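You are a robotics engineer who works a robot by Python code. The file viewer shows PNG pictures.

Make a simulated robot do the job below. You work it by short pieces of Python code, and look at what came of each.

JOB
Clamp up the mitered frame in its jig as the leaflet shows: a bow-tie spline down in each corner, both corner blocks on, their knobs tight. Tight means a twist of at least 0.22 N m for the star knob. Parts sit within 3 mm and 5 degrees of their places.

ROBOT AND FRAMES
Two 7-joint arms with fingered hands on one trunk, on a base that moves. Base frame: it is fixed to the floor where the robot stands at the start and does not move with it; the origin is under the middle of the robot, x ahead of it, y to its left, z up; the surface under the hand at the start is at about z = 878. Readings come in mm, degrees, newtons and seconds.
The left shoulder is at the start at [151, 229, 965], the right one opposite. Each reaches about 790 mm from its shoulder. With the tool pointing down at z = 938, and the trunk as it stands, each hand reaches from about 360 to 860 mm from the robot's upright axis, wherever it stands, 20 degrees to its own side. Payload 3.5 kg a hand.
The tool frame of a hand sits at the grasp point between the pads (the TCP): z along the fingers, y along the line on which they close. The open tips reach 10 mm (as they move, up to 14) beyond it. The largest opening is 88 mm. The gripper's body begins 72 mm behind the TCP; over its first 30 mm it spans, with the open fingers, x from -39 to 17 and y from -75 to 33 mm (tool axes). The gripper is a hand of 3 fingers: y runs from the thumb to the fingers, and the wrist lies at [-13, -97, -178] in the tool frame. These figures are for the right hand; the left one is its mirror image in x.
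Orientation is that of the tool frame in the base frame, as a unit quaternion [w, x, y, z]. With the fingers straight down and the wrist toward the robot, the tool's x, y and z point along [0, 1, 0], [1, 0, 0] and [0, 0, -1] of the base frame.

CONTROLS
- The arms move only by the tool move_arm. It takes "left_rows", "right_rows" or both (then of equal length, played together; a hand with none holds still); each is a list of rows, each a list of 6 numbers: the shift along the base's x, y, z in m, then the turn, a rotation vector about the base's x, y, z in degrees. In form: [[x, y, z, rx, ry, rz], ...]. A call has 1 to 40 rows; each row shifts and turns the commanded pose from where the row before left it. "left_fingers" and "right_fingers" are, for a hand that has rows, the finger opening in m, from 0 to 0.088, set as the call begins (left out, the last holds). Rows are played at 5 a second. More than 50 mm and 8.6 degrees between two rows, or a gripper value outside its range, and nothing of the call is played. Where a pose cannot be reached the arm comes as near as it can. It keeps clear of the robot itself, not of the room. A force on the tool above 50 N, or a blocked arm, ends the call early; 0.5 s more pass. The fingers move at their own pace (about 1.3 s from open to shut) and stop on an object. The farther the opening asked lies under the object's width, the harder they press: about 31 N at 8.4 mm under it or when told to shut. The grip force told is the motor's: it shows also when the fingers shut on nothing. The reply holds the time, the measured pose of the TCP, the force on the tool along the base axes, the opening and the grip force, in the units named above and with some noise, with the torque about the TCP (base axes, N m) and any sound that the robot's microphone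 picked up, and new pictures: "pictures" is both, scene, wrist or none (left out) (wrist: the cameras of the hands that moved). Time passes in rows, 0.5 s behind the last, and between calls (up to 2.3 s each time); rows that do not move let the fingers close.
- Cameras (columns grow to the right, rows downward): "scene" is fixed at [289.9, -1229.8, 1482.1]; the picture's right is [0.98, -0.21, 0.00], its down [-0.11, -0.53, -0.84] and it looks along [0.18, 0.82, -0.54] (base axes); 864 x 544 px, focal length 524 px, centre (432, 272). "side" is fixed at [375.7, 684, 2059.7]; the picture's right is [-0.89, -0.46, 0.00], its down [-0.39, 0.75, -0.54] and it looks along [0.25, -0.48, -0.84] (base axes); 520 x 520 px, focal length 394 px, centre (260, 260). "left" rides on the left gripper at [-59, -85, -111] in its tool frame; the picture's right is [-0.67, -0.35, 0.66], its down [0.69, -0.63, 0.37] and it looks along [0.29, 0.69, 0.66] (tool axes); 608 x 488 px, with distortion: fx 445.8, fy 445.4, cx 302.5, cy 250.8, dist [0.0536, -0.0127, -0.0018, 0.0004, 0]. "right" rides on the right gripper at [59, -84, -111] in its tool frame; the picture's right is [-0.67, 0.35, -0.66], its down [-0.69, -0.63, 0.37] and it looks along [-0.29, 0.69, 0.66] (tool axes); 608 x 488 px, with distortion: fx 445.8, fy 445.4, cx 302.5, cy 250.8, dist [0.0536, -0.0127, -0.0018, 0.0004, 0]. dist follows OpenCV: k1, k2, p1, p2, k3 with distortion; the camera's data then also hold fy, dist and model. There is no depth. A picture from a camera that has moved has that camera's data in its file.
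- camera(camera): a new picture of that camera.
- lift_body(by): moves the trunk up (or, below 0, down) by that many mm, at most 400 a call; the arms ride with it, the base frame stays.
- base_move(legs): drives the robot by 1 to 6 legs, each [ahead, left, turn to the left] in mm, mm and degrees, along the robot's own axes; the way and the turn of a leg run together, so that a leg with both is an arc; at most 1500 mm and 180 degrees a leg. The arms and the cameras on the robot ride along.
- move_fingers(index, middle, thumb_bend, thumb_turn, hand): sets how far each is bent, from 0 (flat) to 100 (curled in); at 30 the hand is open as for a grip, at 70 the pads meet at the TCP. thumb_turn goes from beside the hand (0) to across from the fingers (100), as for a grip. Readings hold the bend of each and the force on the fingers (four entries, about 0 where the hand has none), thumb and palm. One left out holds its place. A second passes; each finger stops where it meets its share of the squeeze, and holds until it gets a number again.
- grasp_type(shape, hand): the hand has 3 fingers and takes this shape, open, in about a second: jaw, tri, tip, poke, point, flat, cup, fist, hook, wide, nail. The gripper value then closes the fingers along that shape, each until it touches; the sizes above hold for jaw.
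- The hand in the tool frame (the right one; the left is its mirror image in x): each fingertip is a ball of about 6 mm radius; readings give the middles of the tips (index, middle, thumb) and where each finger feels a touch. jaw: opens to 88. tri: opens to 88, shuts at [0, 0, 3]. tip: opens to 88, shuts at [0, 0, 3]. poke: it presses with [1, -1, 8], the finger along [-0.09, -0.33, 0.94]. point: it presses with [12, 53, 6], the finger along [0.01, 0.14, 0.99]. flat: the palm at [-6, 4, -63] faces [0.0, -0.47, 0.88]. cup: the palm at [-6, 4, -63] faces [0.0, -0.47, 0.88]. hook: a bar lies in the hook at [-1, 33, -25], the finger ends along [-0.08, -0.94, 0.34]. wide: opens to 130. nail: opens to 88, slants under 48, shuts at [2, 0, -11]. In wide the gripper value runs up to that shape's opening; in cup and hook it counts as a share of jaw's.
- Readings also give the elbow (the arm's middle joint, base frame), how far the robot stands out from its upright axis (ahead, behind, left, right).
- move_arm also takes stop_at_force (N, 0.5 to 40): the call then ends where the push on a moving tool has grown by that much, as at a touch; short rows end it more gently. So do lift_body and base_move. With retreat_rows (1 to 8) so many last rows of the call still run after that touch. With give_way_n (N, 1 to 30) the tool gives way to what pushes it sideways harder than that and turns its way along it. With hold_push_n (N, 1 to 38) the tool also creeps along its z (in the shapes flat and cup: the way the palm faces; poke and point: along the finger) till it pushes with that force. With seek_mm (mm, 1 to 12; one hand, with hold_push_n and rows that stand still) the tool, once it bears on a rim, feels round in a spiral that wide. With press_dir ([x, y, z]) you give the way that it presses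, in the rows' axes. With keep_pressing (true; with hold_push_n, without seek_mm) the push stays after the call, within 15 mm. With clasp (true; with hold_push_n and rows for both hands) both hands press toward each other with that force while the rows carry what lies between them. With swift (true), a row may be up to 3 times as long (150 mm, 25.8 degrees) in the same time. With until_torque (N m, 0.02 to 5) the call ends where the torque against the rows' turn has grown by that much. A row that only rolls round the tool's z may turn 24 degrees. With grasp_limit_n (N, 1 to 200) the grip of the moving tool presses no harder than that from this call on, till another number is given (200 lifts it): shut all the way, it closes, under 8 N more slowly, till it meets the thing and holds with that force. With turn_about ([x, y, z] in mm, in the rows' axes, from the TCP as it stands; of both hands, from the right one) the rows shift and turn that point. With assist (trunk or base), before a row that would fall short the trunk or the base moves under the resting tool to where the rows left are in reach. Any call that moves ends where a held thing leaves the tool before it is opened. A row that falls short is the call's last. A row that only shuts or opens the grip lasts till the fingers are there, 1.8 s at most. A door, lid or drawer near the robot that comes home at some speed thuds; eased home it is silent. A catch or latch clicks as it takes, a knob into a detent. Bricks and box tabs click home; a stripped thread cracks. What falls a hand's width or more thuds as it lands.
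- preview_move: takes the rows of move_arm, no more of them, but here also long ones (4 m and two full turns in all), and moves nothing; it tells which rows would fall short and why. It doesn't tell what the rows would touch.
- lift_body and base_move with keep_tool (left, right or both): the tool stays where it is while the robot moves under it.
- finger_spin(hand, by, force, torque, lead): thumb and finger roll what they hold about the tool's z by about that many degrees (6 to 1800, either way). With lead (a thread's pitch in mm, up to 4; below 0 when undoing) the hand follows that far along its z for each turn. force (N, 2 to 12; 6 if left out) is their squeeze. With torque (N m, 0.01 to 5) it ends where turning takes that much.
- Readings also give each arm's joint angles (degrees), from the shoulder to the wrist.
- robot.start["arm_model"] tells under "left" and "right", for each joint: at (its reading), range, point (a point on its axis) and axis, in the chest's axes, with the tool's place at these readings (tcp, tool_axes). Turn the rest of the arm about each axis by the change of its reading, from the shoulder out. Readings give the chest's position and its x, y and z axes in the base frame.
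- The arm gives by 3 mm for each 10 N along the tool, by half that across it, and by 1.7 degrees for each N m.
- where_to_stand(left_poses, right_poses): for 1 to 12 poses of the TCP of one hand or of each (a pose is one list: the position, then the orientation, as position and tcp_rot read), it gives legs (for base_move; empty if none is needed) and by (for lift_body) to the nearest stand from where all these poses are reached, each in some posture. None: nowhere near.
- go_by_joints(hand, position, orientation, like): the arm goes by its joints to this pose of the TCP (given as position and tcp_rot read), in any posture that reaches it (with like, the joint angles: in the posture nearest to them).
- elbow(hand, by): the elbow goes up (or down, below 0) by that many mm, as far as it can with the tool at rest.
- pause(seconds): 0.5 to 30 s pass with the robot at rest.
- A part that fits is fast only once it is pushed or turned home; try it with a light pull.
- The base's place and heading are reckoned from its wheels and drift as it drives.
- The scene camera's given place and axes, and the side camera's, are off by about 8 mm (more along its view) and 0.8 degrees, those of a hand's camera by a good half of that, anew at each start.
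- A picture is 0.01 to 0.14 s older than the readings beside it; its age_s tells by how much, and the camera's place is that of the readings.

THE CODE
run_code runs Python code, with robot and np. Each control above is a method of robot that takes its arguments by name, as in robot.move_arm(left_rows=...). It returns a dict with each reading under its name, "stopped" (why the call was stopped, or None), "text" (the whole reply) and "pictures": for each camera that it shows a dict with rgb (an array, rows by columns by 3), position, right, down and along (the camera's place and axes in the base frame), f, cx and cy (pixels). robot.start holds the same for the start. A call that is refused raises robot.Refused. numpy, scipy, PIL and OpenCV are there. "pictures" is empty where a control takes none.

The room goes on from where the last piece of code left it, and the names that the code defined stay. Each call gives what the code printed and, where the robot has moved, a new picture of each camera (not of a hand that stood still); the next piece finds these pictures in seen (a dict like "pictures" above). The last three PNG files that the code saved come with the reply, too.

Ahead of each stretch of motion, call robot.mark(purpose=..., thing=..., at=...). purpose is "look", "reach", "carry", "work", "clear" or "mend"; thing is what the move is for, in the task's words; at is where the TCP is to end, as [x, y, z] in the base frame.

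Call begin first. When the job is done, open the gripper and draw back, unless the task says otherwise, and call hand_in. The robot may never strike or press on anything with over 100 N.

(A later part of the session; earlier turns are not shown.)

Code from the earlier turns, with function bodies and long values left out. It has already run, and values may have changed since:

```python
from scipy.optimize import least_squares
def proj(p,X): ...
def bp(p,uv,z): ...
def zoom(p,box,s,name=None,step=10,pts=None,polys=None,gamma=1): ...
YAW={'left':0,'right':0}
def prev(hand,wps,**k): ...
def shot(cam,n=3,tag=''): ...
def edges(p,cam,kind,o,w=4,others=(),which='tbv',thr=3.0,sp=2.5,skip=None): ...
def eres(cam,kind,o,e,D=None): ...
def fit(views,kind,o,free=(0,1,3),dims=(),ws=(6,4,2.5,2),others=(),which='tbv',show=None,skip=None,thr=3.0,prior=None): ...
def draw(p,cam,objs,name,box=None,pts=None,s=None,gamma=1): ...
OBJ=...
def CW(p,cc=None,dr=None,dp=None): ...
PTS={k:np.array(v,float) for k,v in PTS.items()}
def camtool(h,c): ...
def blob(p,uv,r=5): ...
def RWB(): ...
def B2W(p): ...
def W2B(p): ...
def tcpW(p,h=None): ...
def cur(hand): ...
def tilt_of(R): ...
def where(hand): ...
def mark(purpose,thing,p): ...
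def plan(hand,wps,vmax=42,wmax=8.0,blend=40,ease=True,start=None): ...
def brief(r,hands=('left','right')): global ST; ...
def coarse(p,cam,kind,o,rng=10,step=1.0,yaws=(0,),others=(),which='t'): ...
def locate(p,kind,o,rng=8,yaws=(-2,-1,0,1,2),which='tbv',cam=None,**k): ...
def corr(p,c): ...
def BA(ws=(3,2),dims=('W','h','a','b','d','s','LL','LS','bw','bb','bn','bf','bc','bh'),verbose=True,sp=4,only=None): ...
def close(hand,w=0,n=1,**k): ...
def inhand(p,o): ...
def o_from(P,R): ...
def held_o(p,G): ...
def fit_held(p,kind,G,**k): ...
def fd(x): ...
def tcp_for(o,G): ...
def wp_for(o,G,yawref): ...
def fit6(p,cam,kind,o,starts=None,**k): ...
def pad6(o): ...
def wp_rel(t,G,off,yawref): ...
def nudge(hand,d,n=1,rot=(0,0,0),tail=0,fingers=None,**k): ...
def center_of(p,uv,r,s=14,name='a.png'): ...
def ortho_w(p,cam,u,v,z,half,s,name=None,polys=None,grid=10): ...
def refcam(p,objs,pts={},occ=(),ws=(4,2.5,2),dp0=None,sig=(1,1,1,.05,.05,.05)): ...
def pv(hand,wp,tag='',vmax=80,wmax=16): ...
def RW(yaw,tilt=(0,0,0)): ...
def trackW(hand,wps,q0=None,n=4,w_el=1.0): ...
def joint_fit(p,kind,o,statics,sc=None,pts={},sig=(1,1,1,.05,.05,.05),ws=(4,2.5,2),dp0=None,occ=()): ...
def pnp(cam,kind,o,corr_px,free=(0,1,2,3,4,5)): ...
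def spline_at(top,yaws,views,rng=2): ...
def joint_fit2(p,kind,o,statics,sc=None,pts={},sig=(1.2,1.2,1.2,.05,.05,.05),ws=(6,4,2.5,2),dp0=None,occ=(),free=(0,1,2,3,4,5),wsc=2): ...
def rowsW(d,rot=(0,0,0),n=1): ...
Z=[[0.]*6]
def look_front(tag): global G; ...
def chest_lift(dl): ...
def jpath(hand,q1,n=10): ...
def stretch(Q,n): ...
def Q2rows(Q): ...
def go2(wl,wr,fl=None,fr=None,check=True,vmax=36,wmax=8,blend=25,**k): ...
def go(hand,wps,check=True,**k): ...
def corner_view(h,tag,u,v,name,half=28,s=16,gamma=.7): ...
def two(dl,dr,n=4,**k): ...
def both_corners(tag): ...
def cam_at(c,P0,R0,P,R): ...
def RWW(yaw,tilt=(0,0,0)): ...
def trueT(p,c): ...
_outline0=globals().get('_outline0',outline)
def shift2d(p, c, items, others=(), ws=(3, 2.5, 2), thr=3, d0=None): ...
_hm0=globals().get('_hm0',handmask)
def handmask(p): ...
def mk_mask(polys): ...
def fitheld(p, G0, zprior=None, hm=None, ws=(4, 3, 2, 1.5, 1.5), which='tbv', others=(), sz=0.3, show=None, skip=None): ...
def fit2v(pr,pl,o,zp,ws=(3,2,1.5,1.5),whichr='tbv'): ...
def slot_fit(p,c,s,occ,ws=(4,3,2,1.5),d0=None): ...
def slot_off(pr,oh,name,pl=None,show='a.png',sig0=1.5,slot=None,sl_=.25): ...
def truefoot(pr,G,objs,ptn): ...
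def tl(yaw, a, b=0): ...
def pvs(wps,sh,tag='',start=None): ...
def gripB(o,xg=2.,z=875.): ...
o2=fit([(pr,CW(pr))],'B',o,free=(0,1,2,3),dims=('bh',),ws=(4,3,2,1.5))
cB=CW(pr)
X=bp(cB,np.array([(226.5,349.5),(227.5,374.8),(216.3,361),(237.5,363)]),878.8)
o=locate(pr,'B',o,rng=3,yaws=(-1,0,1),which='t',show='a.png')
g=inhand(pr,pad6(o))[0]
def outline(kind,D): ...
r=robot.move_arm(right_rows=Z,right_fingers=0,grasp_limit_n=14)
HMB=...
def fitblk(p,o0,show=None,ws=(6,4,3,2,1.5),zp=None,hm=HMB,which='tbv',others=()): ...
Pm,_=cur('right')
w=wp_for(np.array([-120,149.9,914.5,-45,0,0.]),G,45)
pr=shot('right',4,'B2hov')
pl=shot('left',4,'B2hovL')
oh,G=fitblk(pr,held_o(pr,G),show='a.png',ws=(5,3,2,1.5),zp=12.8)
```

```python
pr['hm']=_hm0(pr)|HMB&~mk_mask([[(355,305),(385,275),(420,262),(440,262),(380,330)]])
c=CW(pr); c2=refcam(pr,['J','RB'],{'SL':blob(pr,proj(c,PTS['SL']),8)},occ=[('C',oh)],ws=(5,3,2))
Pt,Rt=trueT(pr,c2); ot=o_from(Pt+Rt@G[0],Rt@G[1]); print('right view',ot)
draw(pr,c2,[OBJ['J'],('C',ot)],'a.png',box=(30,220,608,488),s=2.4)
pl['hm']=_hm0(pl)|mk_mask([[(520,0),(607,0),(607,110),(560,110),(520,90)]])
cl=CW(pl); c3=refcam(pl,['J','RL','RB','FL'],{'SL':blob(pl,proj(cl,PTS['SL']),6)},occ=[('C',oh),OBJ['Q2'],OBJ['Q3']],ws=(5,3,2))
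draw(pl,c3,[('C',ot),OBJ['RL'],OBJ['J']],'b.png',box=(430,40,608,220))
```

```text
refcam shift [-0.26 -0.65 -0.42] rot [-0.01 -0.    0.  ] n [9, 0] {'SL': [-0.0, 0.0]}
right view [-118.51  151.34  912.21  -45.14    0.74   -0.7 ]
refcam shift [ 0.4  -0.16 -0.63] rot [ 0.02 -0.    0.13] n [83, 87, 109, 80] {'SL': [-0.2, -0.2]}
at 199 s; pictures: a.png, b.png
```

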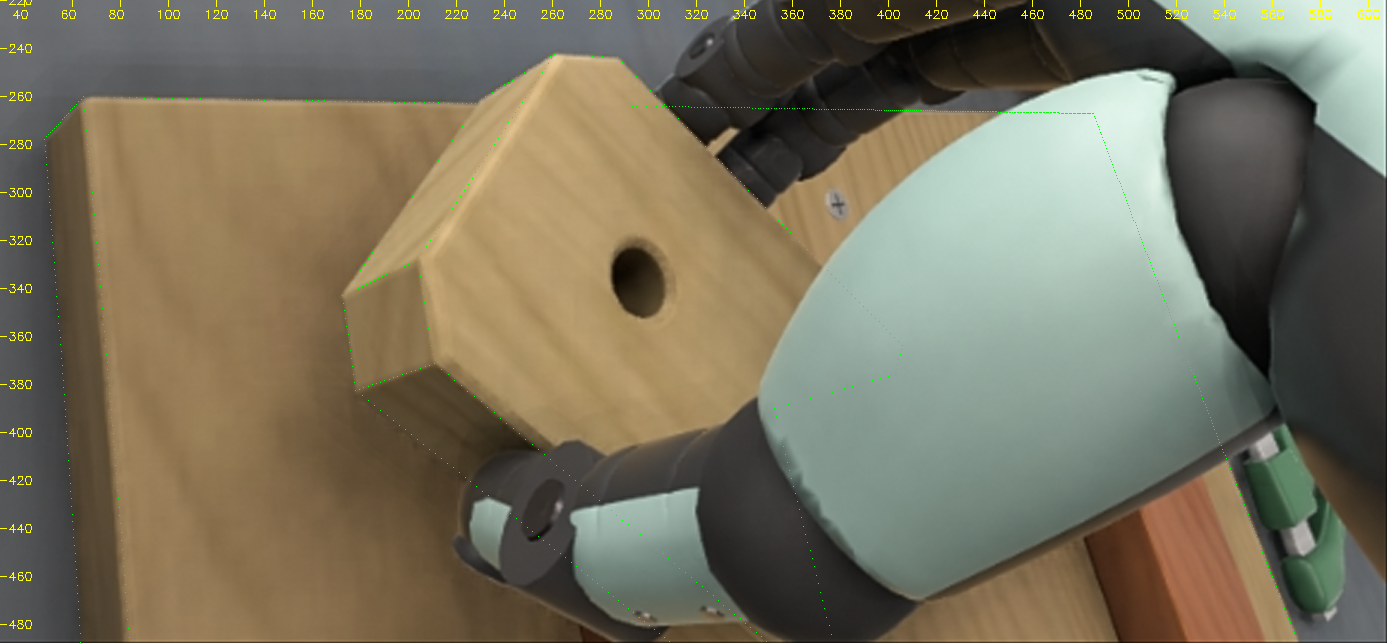

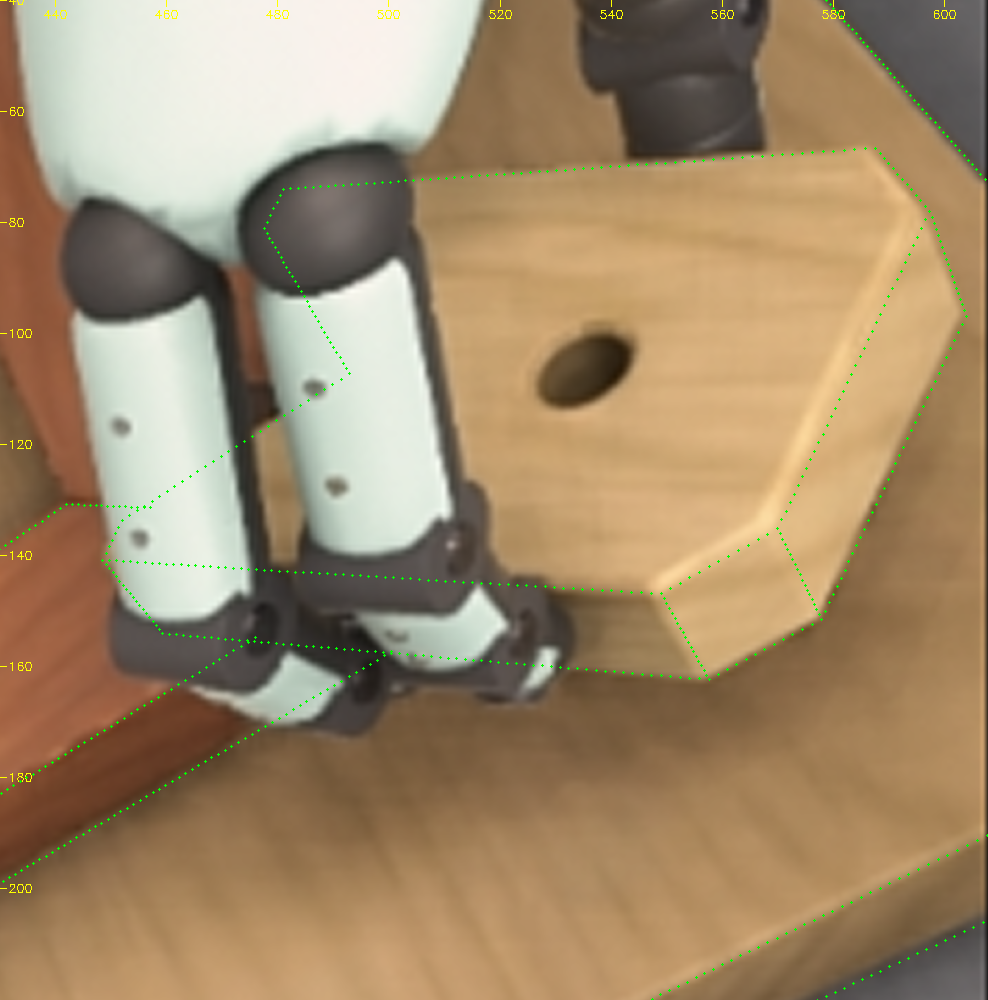

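```python
rows=rowsW((-1.6,-1.4,-1),(-.5,.5,.1),n=2)+rowsW((0,0,-7.5),n=5)+rowsW((0,0,-5),n=2)+rowsW((0,0,-6),n=4)+rowsW((0,0,-11),n=4)+rowsW((0,0,-3),n=2)
r=robot.move_arm(right_rows=rows,stop_at_force=5); brief(r,('right',))
pr=shot('right',4,'B2on'); pl=shot('left',4,'B2onL')
oh,G1=fitblk(pr,held_o(pr,G),ws=(5,3,2,1.5),zp=13.3)
cl=CW(pl); pl['hm']=_hm0(pl)|mk_mask([[(520,0),(607,0),(607,110),(560,110),(520,90)]])
c3=refcam(pl,['J','RL','RB','FL'],{'SL':blob(pl,proj(cl,PTS['SL']),6)},occ=[('C',oh),OBJ['Q2'],OBJ['Q3']],ws=(5,3,2))
draw(pl,c3,[('C',np.array([-120,149.9,879.2,-45])),OBJ['RL'],OBJ['RF']],'b.png',box=(430,40,608,220))
```

```text
t 203.6 stopped: None
  right W [-118.77  147.65  893.13] yaw 44.70 tilt [-0.54  0.31] (read [-119.7  146.4  894. ] ) F [ 0.3 -1.5  2. ] M [ 0.03 -0.05 -0.  ] w 45.3 g 14.4 
     q [45.8, 8.8, -72.8, 103.0, 43.1, -90.5, 76.5] el [-183. -215. 1044.] ff [9.1, 4.7, 0.0, 0.0, 14.4, 0.0] tips [[5.5, 28.2, 2.8], [-8.5, 28.9, 2.8], [-0.1, -30.1, 2.8]]
  >> ["right joints allow a turn about the tool's z of: [40.0, -140.0]"]
block [-120.25  148.75  879.88  -44.68    0.43   -0.51] G [ 1.86 -0.13 13.25] axis in tool [-0.11 -1.26] n 225 inl 0.94
refcam shift [ 0.76 -0.21 -1.15] rot [ 0.04 -0.02  0.12] n [82, 107, 109, 79] {'SL': [-0.1, -0.3]}
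at 204 s; pictures: scene, right, side, b.png
```

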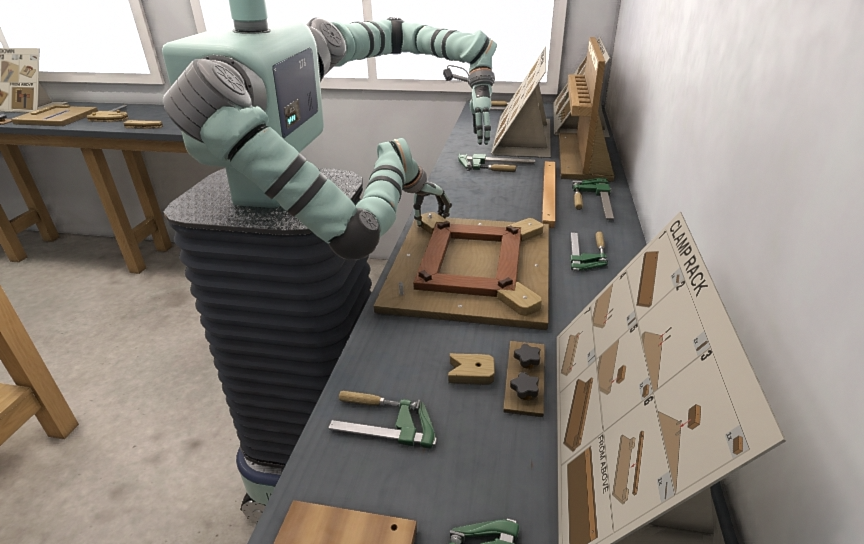

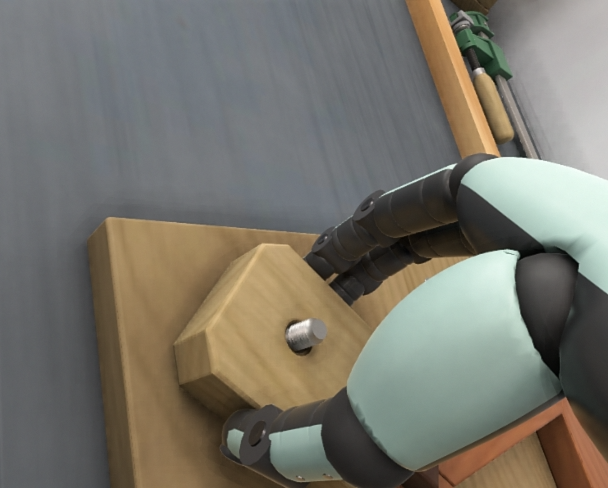

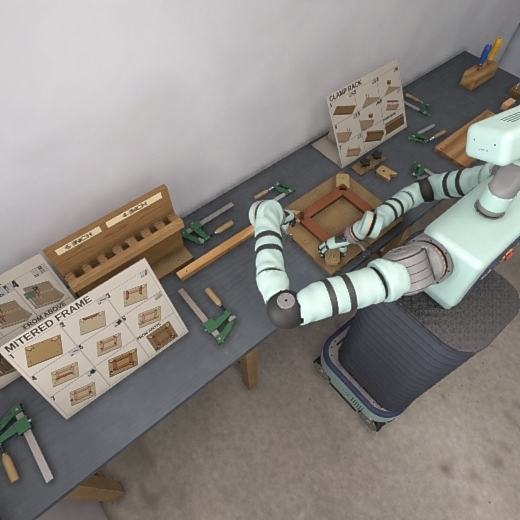

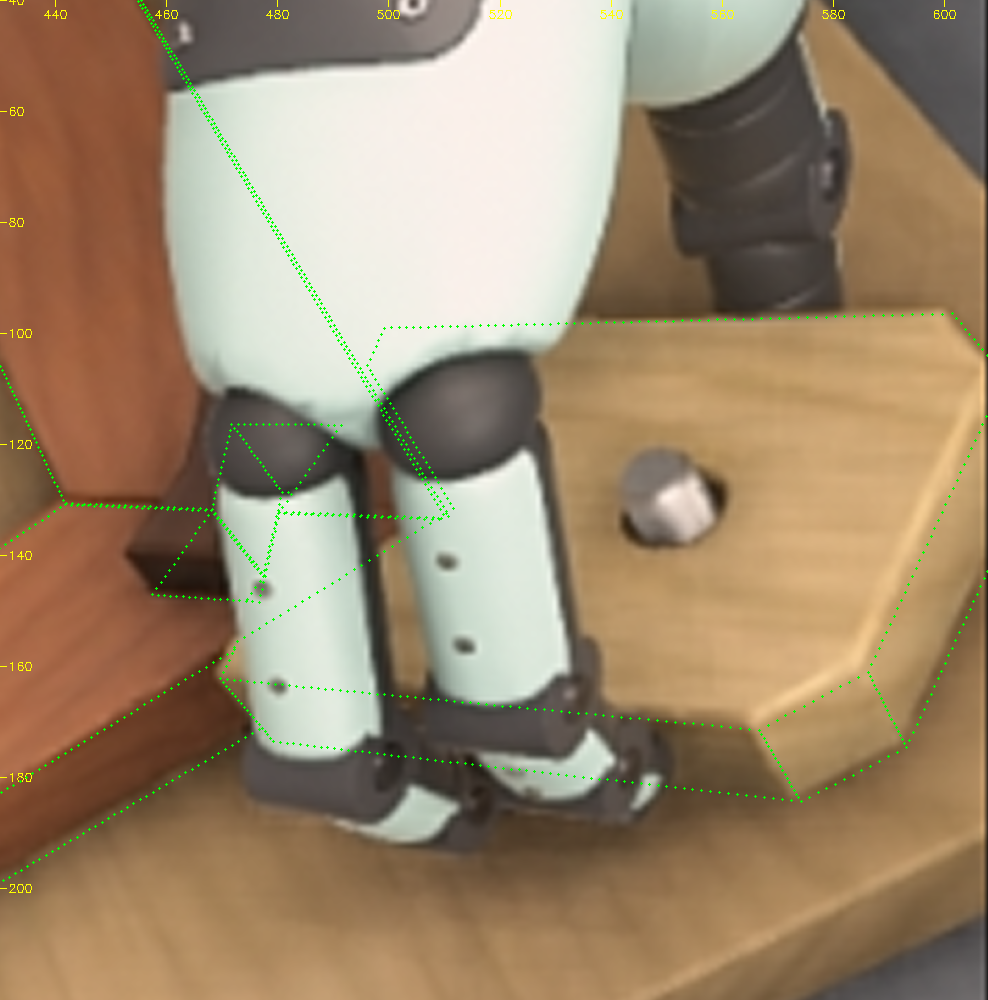

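```python
prS=pr; zoom(prS,(275,305,340,365),15,'c.png',step=5)
ps=shot('scene',4,'B1chk'); locate(ps,'B',OBJ['B1'][1],rng=4,yaws=(-2,-1,0,1,2),cam=CW(ps))
mark('clear','corner block',(-119,148,940))
r=robot.move_arm(right_rows=Z+rowsW((0,0,4),n=1),right_fingers=.068); brief(r,('right',))
Pm,_=cur('right'); YAW['right']=44.7
tgt=gripB(OBJ['B1'][1]); mark('reach','corner block',tgt)
go('right',[(Pm+[0,0,50],44.7),(tgt+[0,0,66],96.3),(tgt+[0,0,36],96.3)],vmax=42,blend=22)
pr=shot('right',3,'B1hover'); pl=shot('left',4,'B2relL')
o=locate(pr,'C',OBJ['B1'][1]+[0,0,1.2,0],rng=6,yaws=(-3,-1.5,0,1.5,3),show='a.png')
o2=fit([(pr,CW(pr))],'C',o,free=(0,1,2,3),ws=(3,2,1.5)); print(inhand(pr,pad6(o))[0],inhand(pr,pad6(o2))[0])
zoom(pl,(430,60,608,220),6,'b.png',step=20)
```

```text
B [  52.33 -327.38  860.   -173.48] {} n [62] med 0.1
t 205.1 stopped: None
  right W [-119.14  147.19  897.3 ] yaw 44.66 tilt [-0.5   0.33] (read [-118.7  147.2  898.4] ) F [-0.3 -1.  -0.7] M [ 0.01 -0.01 -0.02] w 69.3 g 0.1 
     q [45.9, 8.8, -72.5, 103.5, 43.7, -91.3, 76.7] el [-183. -215. 1044.] ff [0.0, 0.0, 0.0, 0.0, 0.0, 0.1] tips [[5.3, 40.1, 3.1], [-10.4, 40.7, 2.3], [-0.2, -41.8, 2.8]]
  >> ["right joints allow a turn about the tool's z of: [40.0, -140.0]"]
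t 208.8 stopped: None
  right W [  49.48 -327.16  910.07] yaw 96.61 tilt [ 0.19 -0.11] (read [  49.7 -327.6  909.7] ) F [-0.4 -0.7  0.3] M [-0.01 -0.02  0.05] w 69.3 g 0.0 
     q [45.7, 58.1, -48.7, 62.8, 140.4, -92.9, -67.6] el [-205. -442. 1162.] ff [0.0, 0.0, 0.0, 0.1, 0.0, 0.0] tips [[5.3, 40.1, 3.1], [-10.4, 40.7, 2.3], [-0.2, -41.8, 2.8]]
  >> ["right joints allow a turn about the tool's z of: [60.0, -170.0]"]
C [  52.22 -327.12  861.2  -173.39] {} n [241] med 0.28
C [  52.05 -328.06  862.33 -173.67] {} n [236] med 0.13
[-2.62 -0.43 48.87] [-2.34 -1.35 47.74]
at 209 s; pictures: scene, right, side, c.png, a.png, b.png
```

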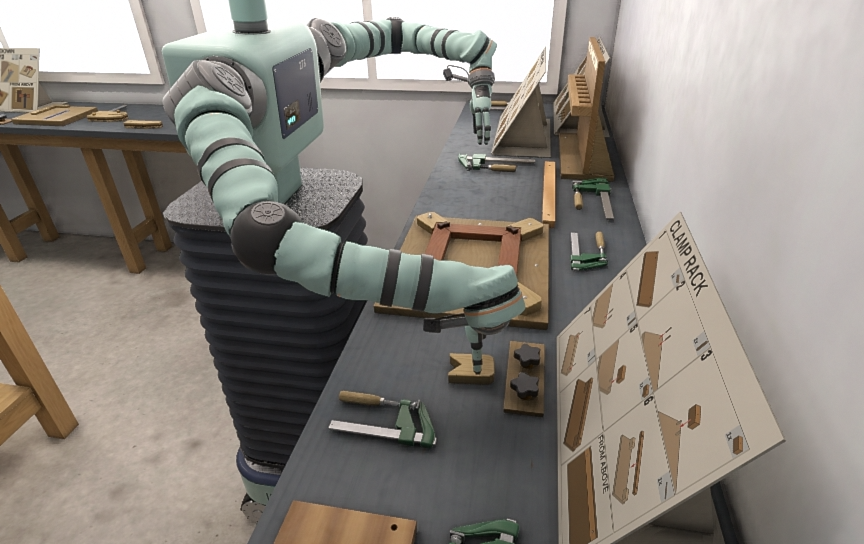

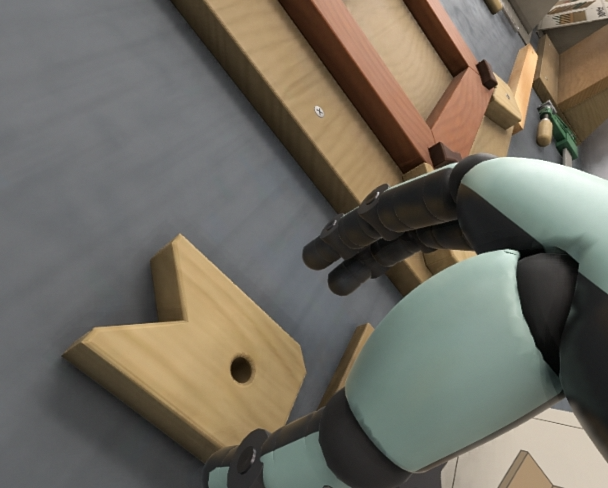

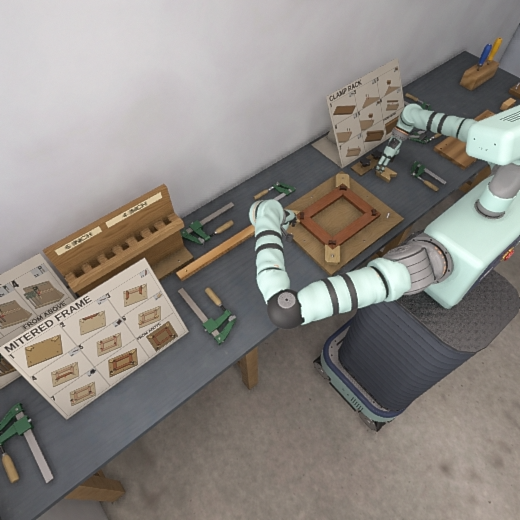

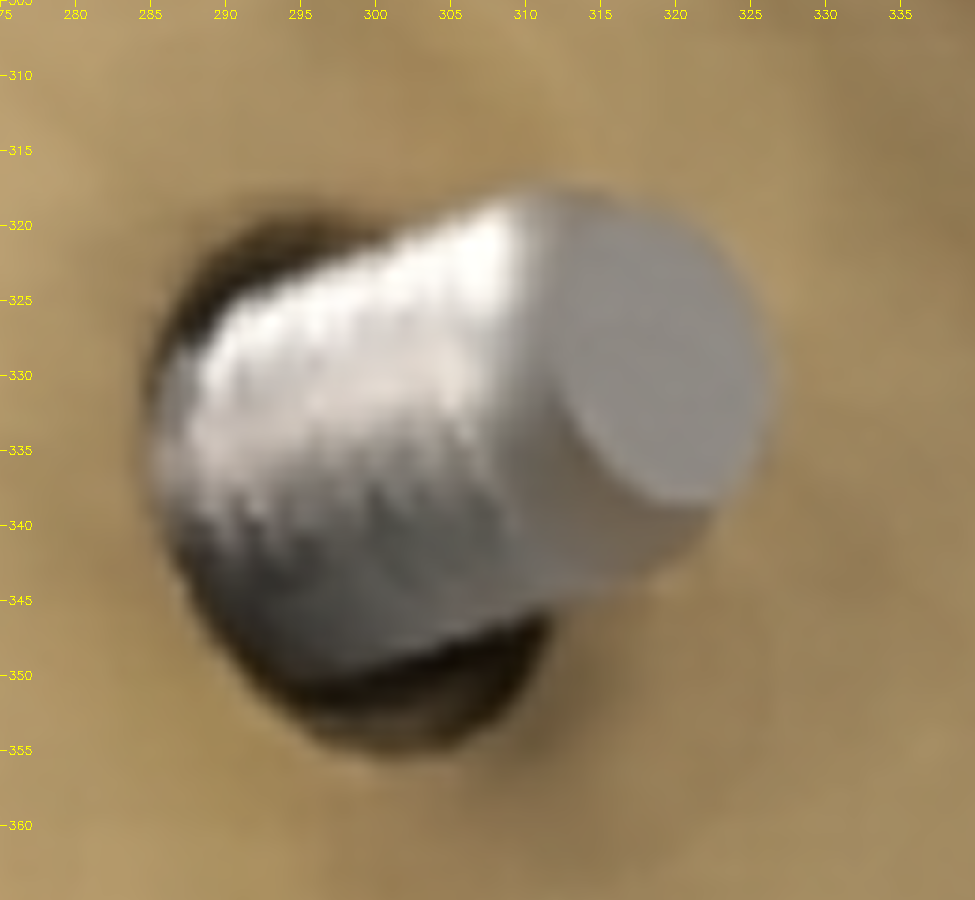

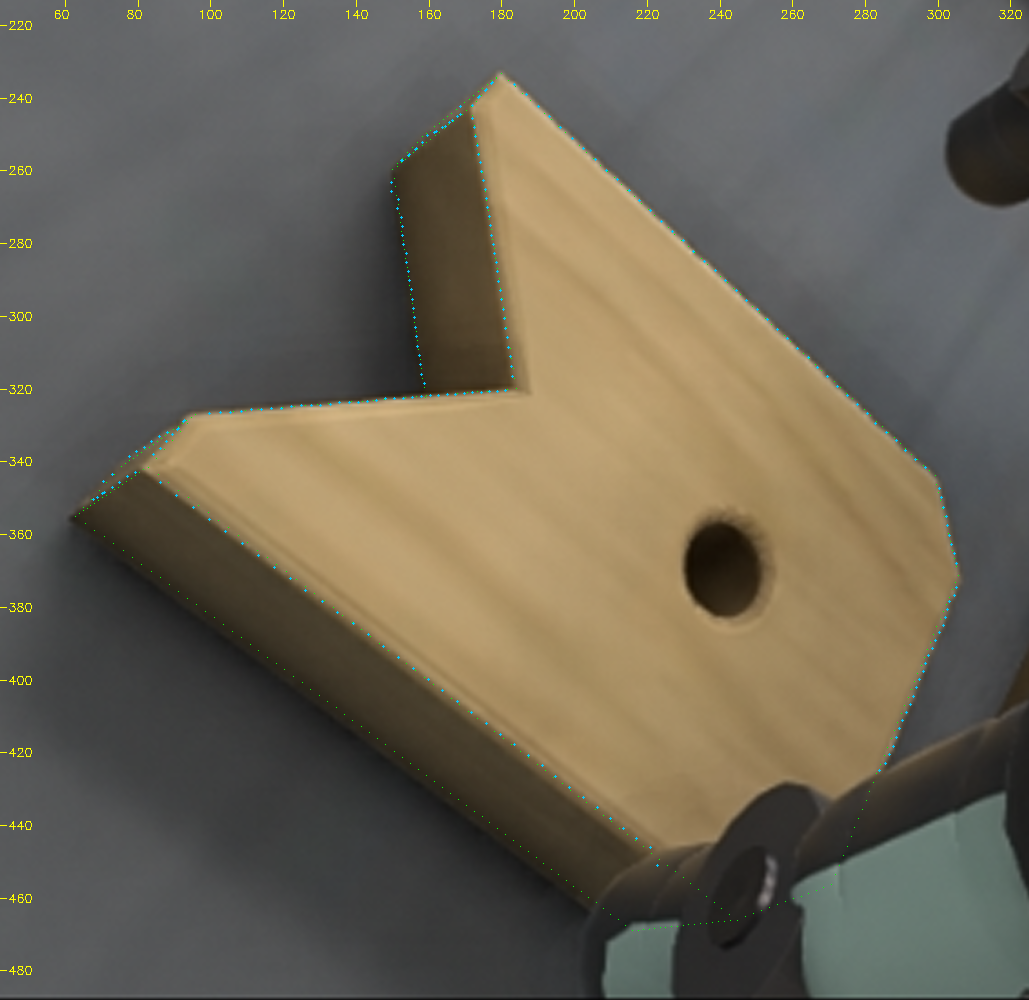

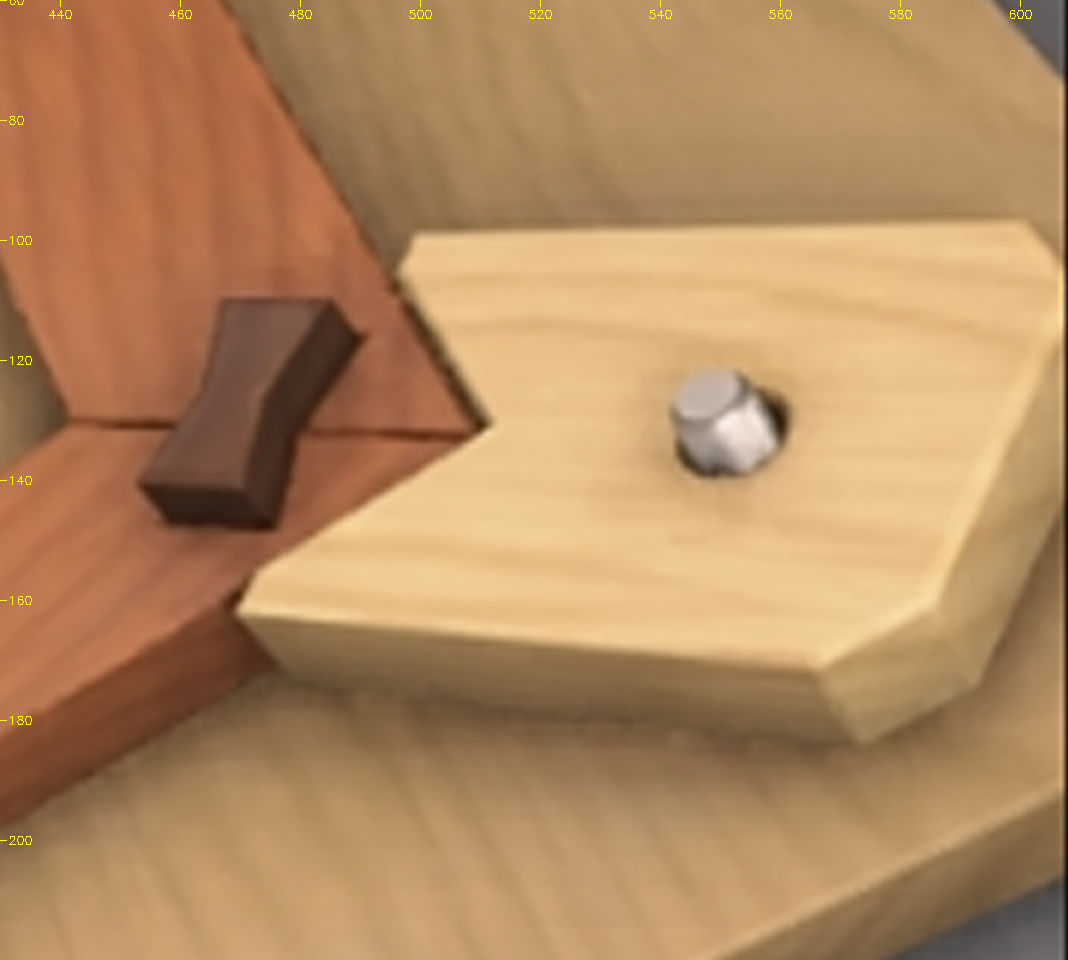

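```python
OBJ['CL']=('C',np.array([-120,149.9,879.2,-45]))
Pm,_=cur('right')
go('right',[(Pm+[.4,-.9,-34.3],96.4)],vmax=16)
pr=shot('right',3,'B1pre'); o=fit([(pr,CW(pr))],'C',o2,free=(0,1,2,3),ws=(6,4,3,2,1.5)); g=inhand(pr,pad6(o))[0]; print(g)
if abs(g[1])<2.5 and 11<g[2]<16:
    r=robot.move_arm(right_rows=Z,right_fingers=0,grasp_limit_n=14); brief(r,('right',))
    pr=shot('right',3,'B1held'); oh,G=fitblk(pr,o,show='a.png')
    Pm,_=cur('right'); YAW['right']=96.4
    w=wp_for(np.array([-120,-150,914.5,45,0,0.]),G,-45); print(w)
    wpsB=[(Pm+[0,0,68],96.4),(w[0]+[0,0,16],w[1],w[2]),w]
    prev('right',wpsB+[(w[0]-[0,0,36],w[1],w[2])],vmax=36,blend=22)
    trackW('right',[(Pm,96.4)]+wpsB,n=8)
```

```text
t 210.3 stopped: None
  right W [  50.18 -329.51  875.66] yaw 96.69 tilt [-0.06  0.  ] (read [  52.5 -329.4  875.7] ) F [0.1 0.1 0.4] M [-0.04 -0.03  0.01] w 69.3 g 0.0 
     q [44.7, 53.9, -48.5, 56.3, 138.1, -92.1, -72.3] el [-200. -433. 1144.] ff [0.0, 0.1, 0.1, 0.0, 0.1, 0.1] tips [[5.3, 40.1, 3.1], [-10.4, 40.7, 2.3], [-0.2, -41.8, 2.8]]
  >> ["right joints allow a turn about the tool's z of: [60.0, -160.0]"]
C [  51.78 -327.31  862.44 -173.69] {} n [213] med 0.17
[-1.85  2.01 13.22]
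t 212.6 stopped: None
  right W [  51.19 -328.08  876.07] yaw 96.64 tilt [ 0.05 -0.03] (read [  51.1 -329.   878.1] ) F [-0.7 -0.5 -0. ] M [-0.01 -0.   -0.01] w 45.8 g 13.8 
     q [44.6, 54.0, -48.5, 56.8, 137.9, -91.8, -72.1] el [-201. -431. 1144.] ff [8.6, 4.9, 0.0, 0.1, 13.6, 0.0] tips [[5.7, 27.5, 3.5], [-10.1, 28.2, 3.4], [0.1, -31.4, 3.2]]
  >> ["right joints allow a turn about the tool's z of: [60.0, -160.0]"]
block [  54.1  -327.71  861.7  -173.83   -1.38   -0.74] G [-2.92  0.02 14.37] axis in tool [0.54 1.5 ] n 260 inl 0.80
(array([-118.33, -147.74,  928.89]), np.float64(-44.531779703138255), array([-0.66, -1.45,  0.01]))
23 rows: every row is in reach
right fingertips at the last pose, as now bent (base frame): [[409.0, -410.0, 890.0], [395.0, -416.0, 890.0], [382.0, -357.0, 889.0]]
    [  51.19 -328.08  944.07   96.4     0.      0.      0.  ] [  38.   47.  -17.   64.  129. -118.  -49.] worst 0.0 j5max 132 el [-220. -419. 1113.]
    [-118.33 -147.74  944.89  -44.53   -0.66   -1.45    0.01] [  -2.   -2.  -32.  134.   13. -145.  109.] worst 0.1 j5max 117 el [-411. -198.  954.]
    [-118.33 -147.74  928.89  -44.53   -0.66   -1.45    0.01] [ -10.  -12.  -28.  131.   -9. -123.   88.] worst 0.0 j5max 0 el [-448. -149.  965.]
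at 213 s; pictures: scene, right, side, a.png
```

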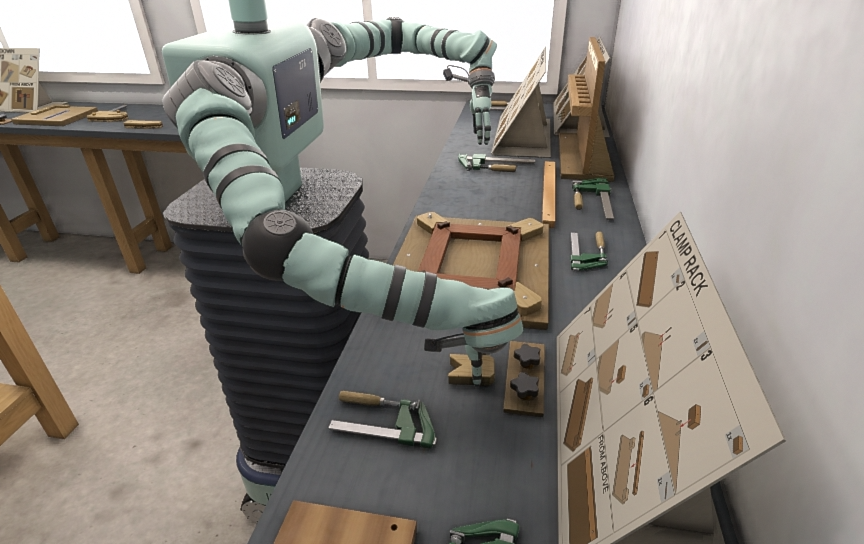

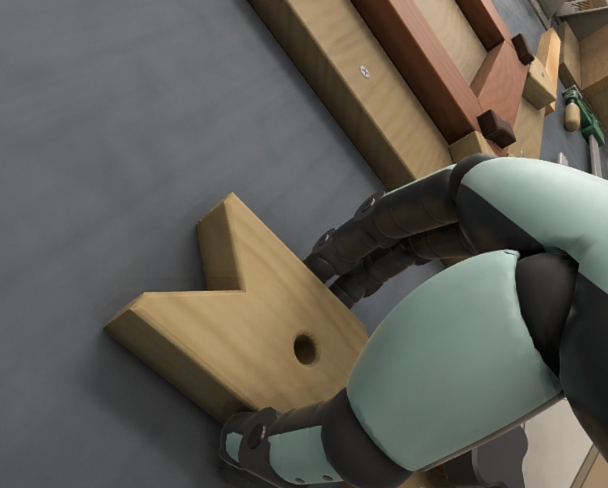

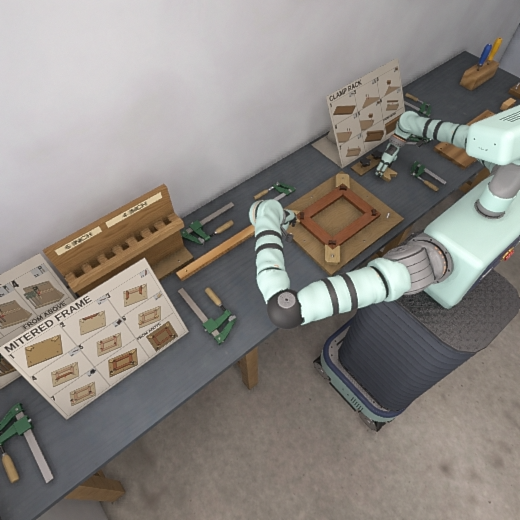

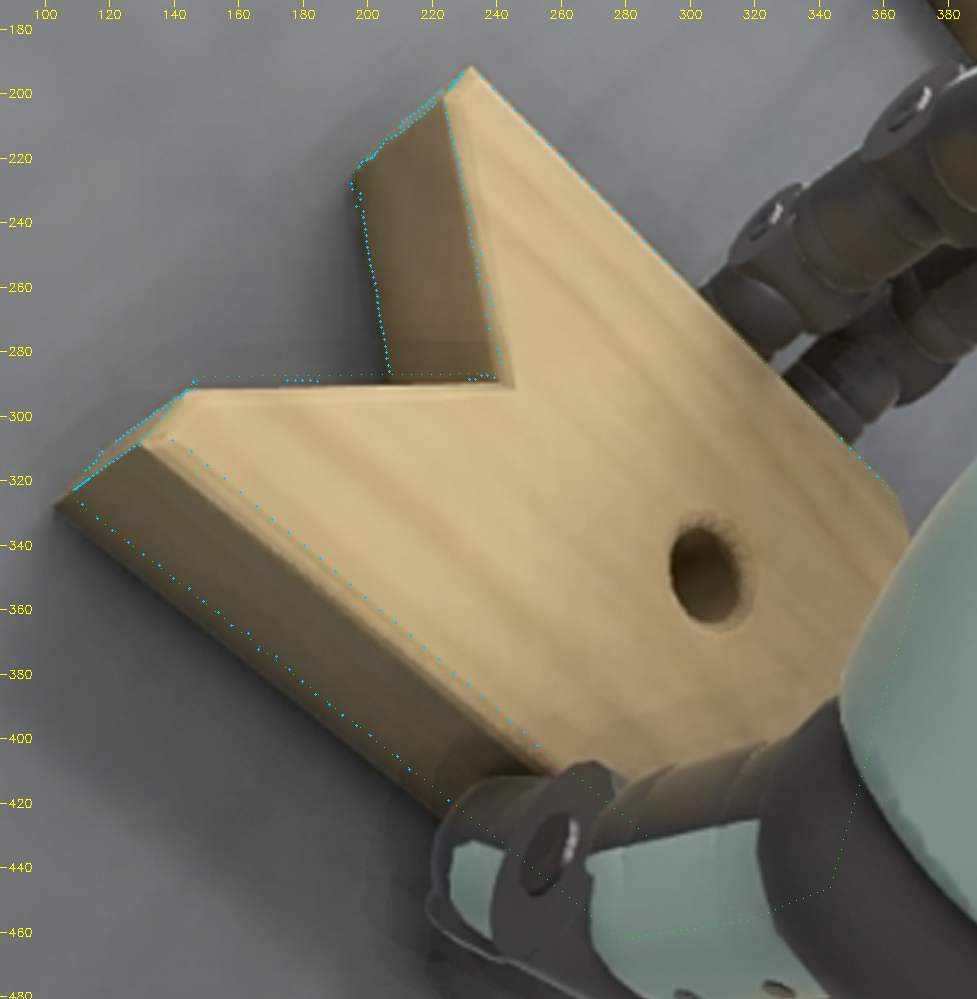

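```python
op=pnp(CW(pr),'C',pad6(o),{2:(129.5,308),1:(144.5,291.5),0:(241.5,290),8:(223.5,200.5),7:(232,191.5),11:(102.5,327.5)})
oh,G=fitblk(pr,op,show='a.png',ws=(2.5,2,1.5))
Pm,_=cur('right'); YAW['right']=96.6
w=wp_for(np.array([-120,-150,915,45,0,0.]),G,-45); print(w)
assert abs(G[0][1])<3 and np.abs(np.degrees(G[1][:2,2])).max()<2
mark('carry','corner block',w[0]-[0,0,35])
go('right',[(Pm+[0,0,68],96.6),(w[0]+[0,0,16],w[1],w[2]),w],vmax=36,blend=22)
pr=shot('right',4,'B1hov'); ps=shot('scene',4,'B1hovS')
oh,G=fitblk(pr,held_o(pr,G),show='b.png',ws=(4,3,2,1.5),zp=G[0][2])
```

```text
pnp [  54.06 -329.86  863.6  -174.03    0.09   -0.68] 0.3787876541616697
block [  54.02 -330.24  864.03 -174.11    0.06   -0.86] G [-2.55 -2.48 12.04] axis in tool [0.83 0.09] n 295 inl 0.87
(array([-116.58, -150.02,  927.08]), np.float64(-44.25407255345734), array([ 0.53, -0.64,  0.  ]))
t 217.5 stopped: None
  right W [-119.23 -149.15  927.26] yaw -44.63 tilt [ 0.66 -0.36] (read [-118.4 -149.6  928. ] ) F [-0.5  0.1  0.1] M [ 0.03 -0.01 -0.01] w 44.4 g 14.0 
     q [1.2, 7.5, -35.3, 132.5, 32.2, -155.9, 129.9] el [-386. -252.  956.] ff [8.3, 4.9, 0.0, 0.0, 13.2, 0.0] tips [[5.7, 27.5, 3.5], [-8.3, 28.0, 2.8], [0.9, -30.9, 1.8]]
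  >> ["right joints allow a turn about the tool's z of: [20.0, -360.0]"]
block [-122.26 -148.25  914.33   44.58    0.83    0.19] G [-1.66 -2.74 12.92] axis in tool [0.27 0.51] n 293 inl 0.88
at 218 s; pictures: scene, right, side, a.png, b.png
```

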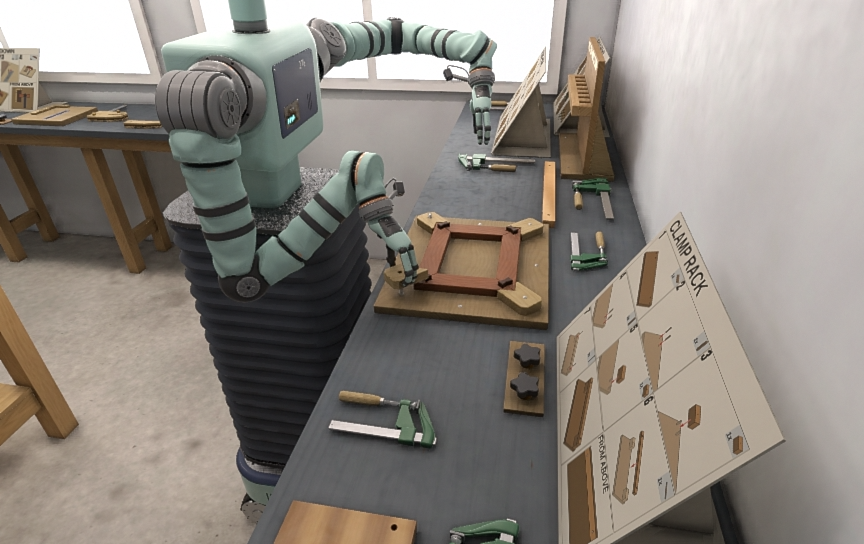

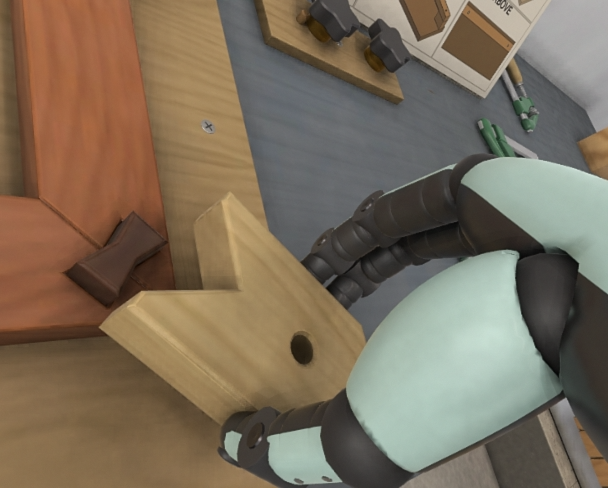

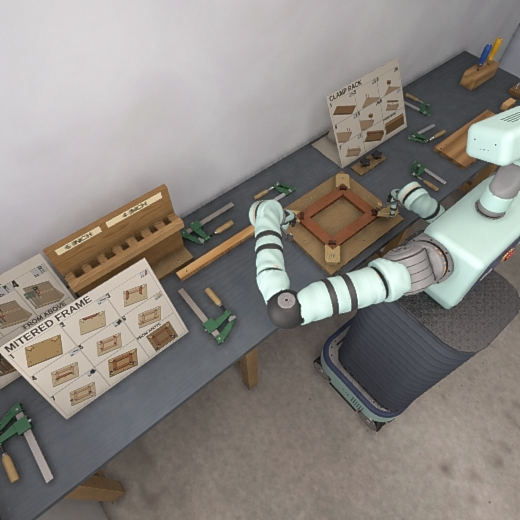

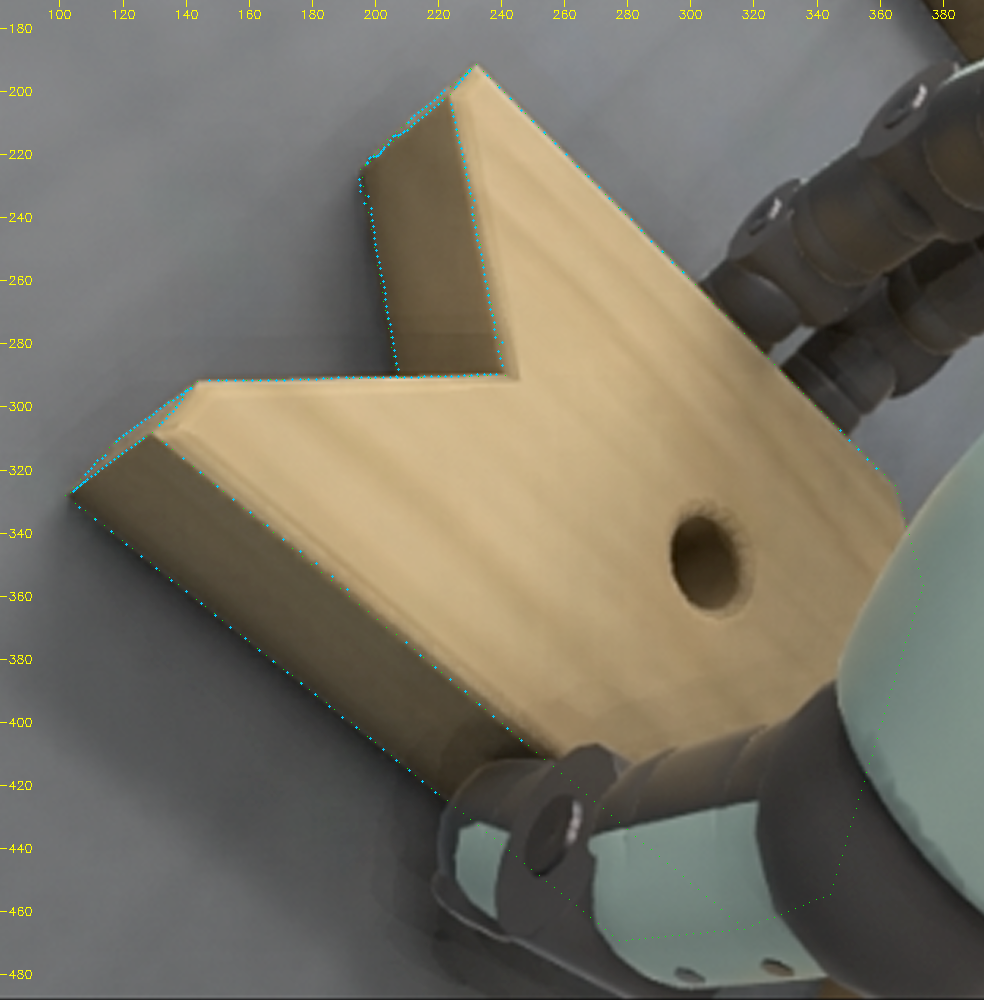

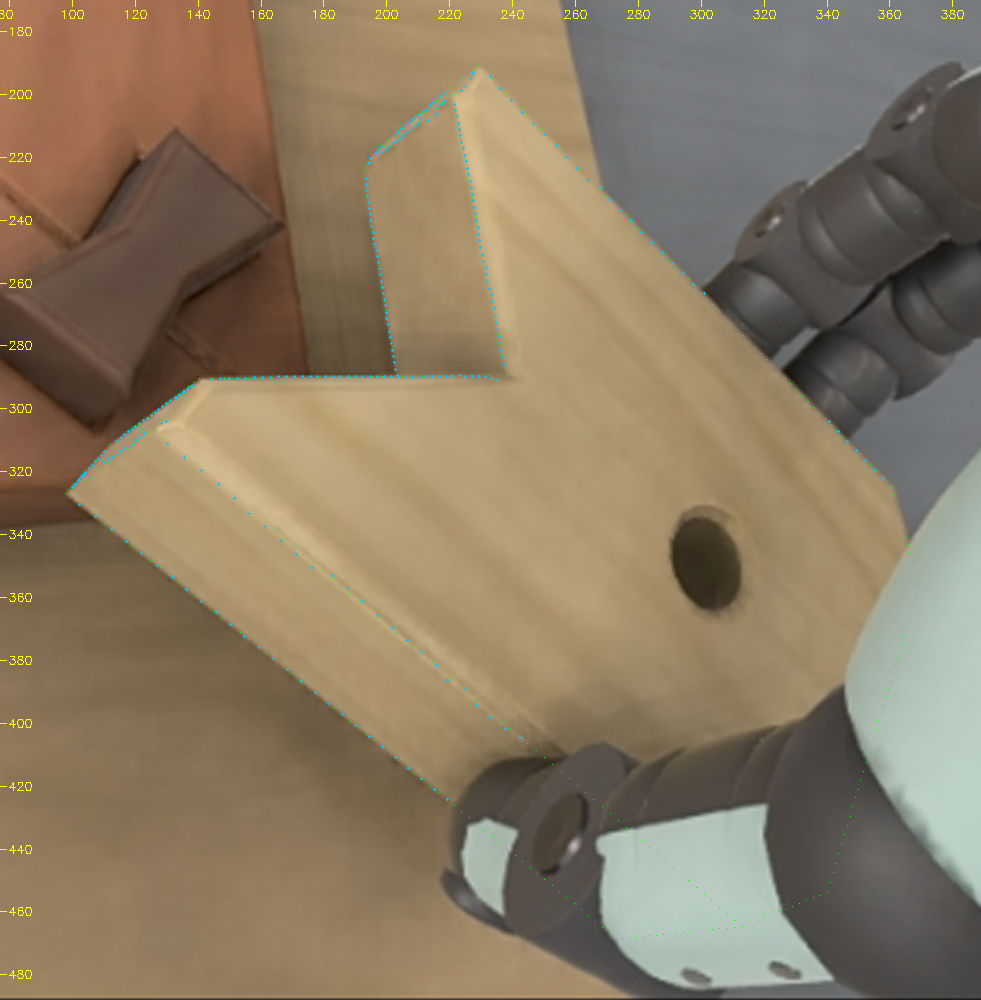

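```python
pr['hm']=_hm0(pr)|HMB; prKn=pr
c=CW(pr); c2=refcam(pr,['J','RR','RF'],{'SR':blob(pr,proj(c,PTS['SR']),10)},occ=[('C',oh),OBJ['Q4']],ws=(5,3,2))
Pt,Rt=trueT(pr,c2); ot=o_from(Pt+Rt@G[0],Rt@G[1]); print('right view',ot)
draw(pr,c2,[OBJ['J'],OBJ['RR'],OBJ['RF'],OBJ['Q4'],('C',ot)],'a.png',box=(0,0,400,400),s=2.8)
cs=CW(ps); draw(ps,cs,[('C',ot),OBJ['RR'],OBJ['J']],'b.png',box=(370,250,450,320),pts=proj(cs,np.array([[-120,-150,908],[-120,-150,878.]])))
print(fit([(ps,cs)],'C',ot,free=(0,2),ws=(2,1.5)))
```

```text
refcam shift [-0.26  0.12 -0.17] rot [0.03 0.03 0.02] n [18, 108, 48] {'SR': [-0.3, -1.3]}
right view [-122.5  -148.2   914.22   44.56    0.8     0.16]
C [-121.42 -148.2   912.53   44.56    0.8     0.16] {} n [44] med 0.27
[-121.42 -148.2   912.53   44.56    0.8     0.16]
at 218 s; pictures: a.png, b.png
```

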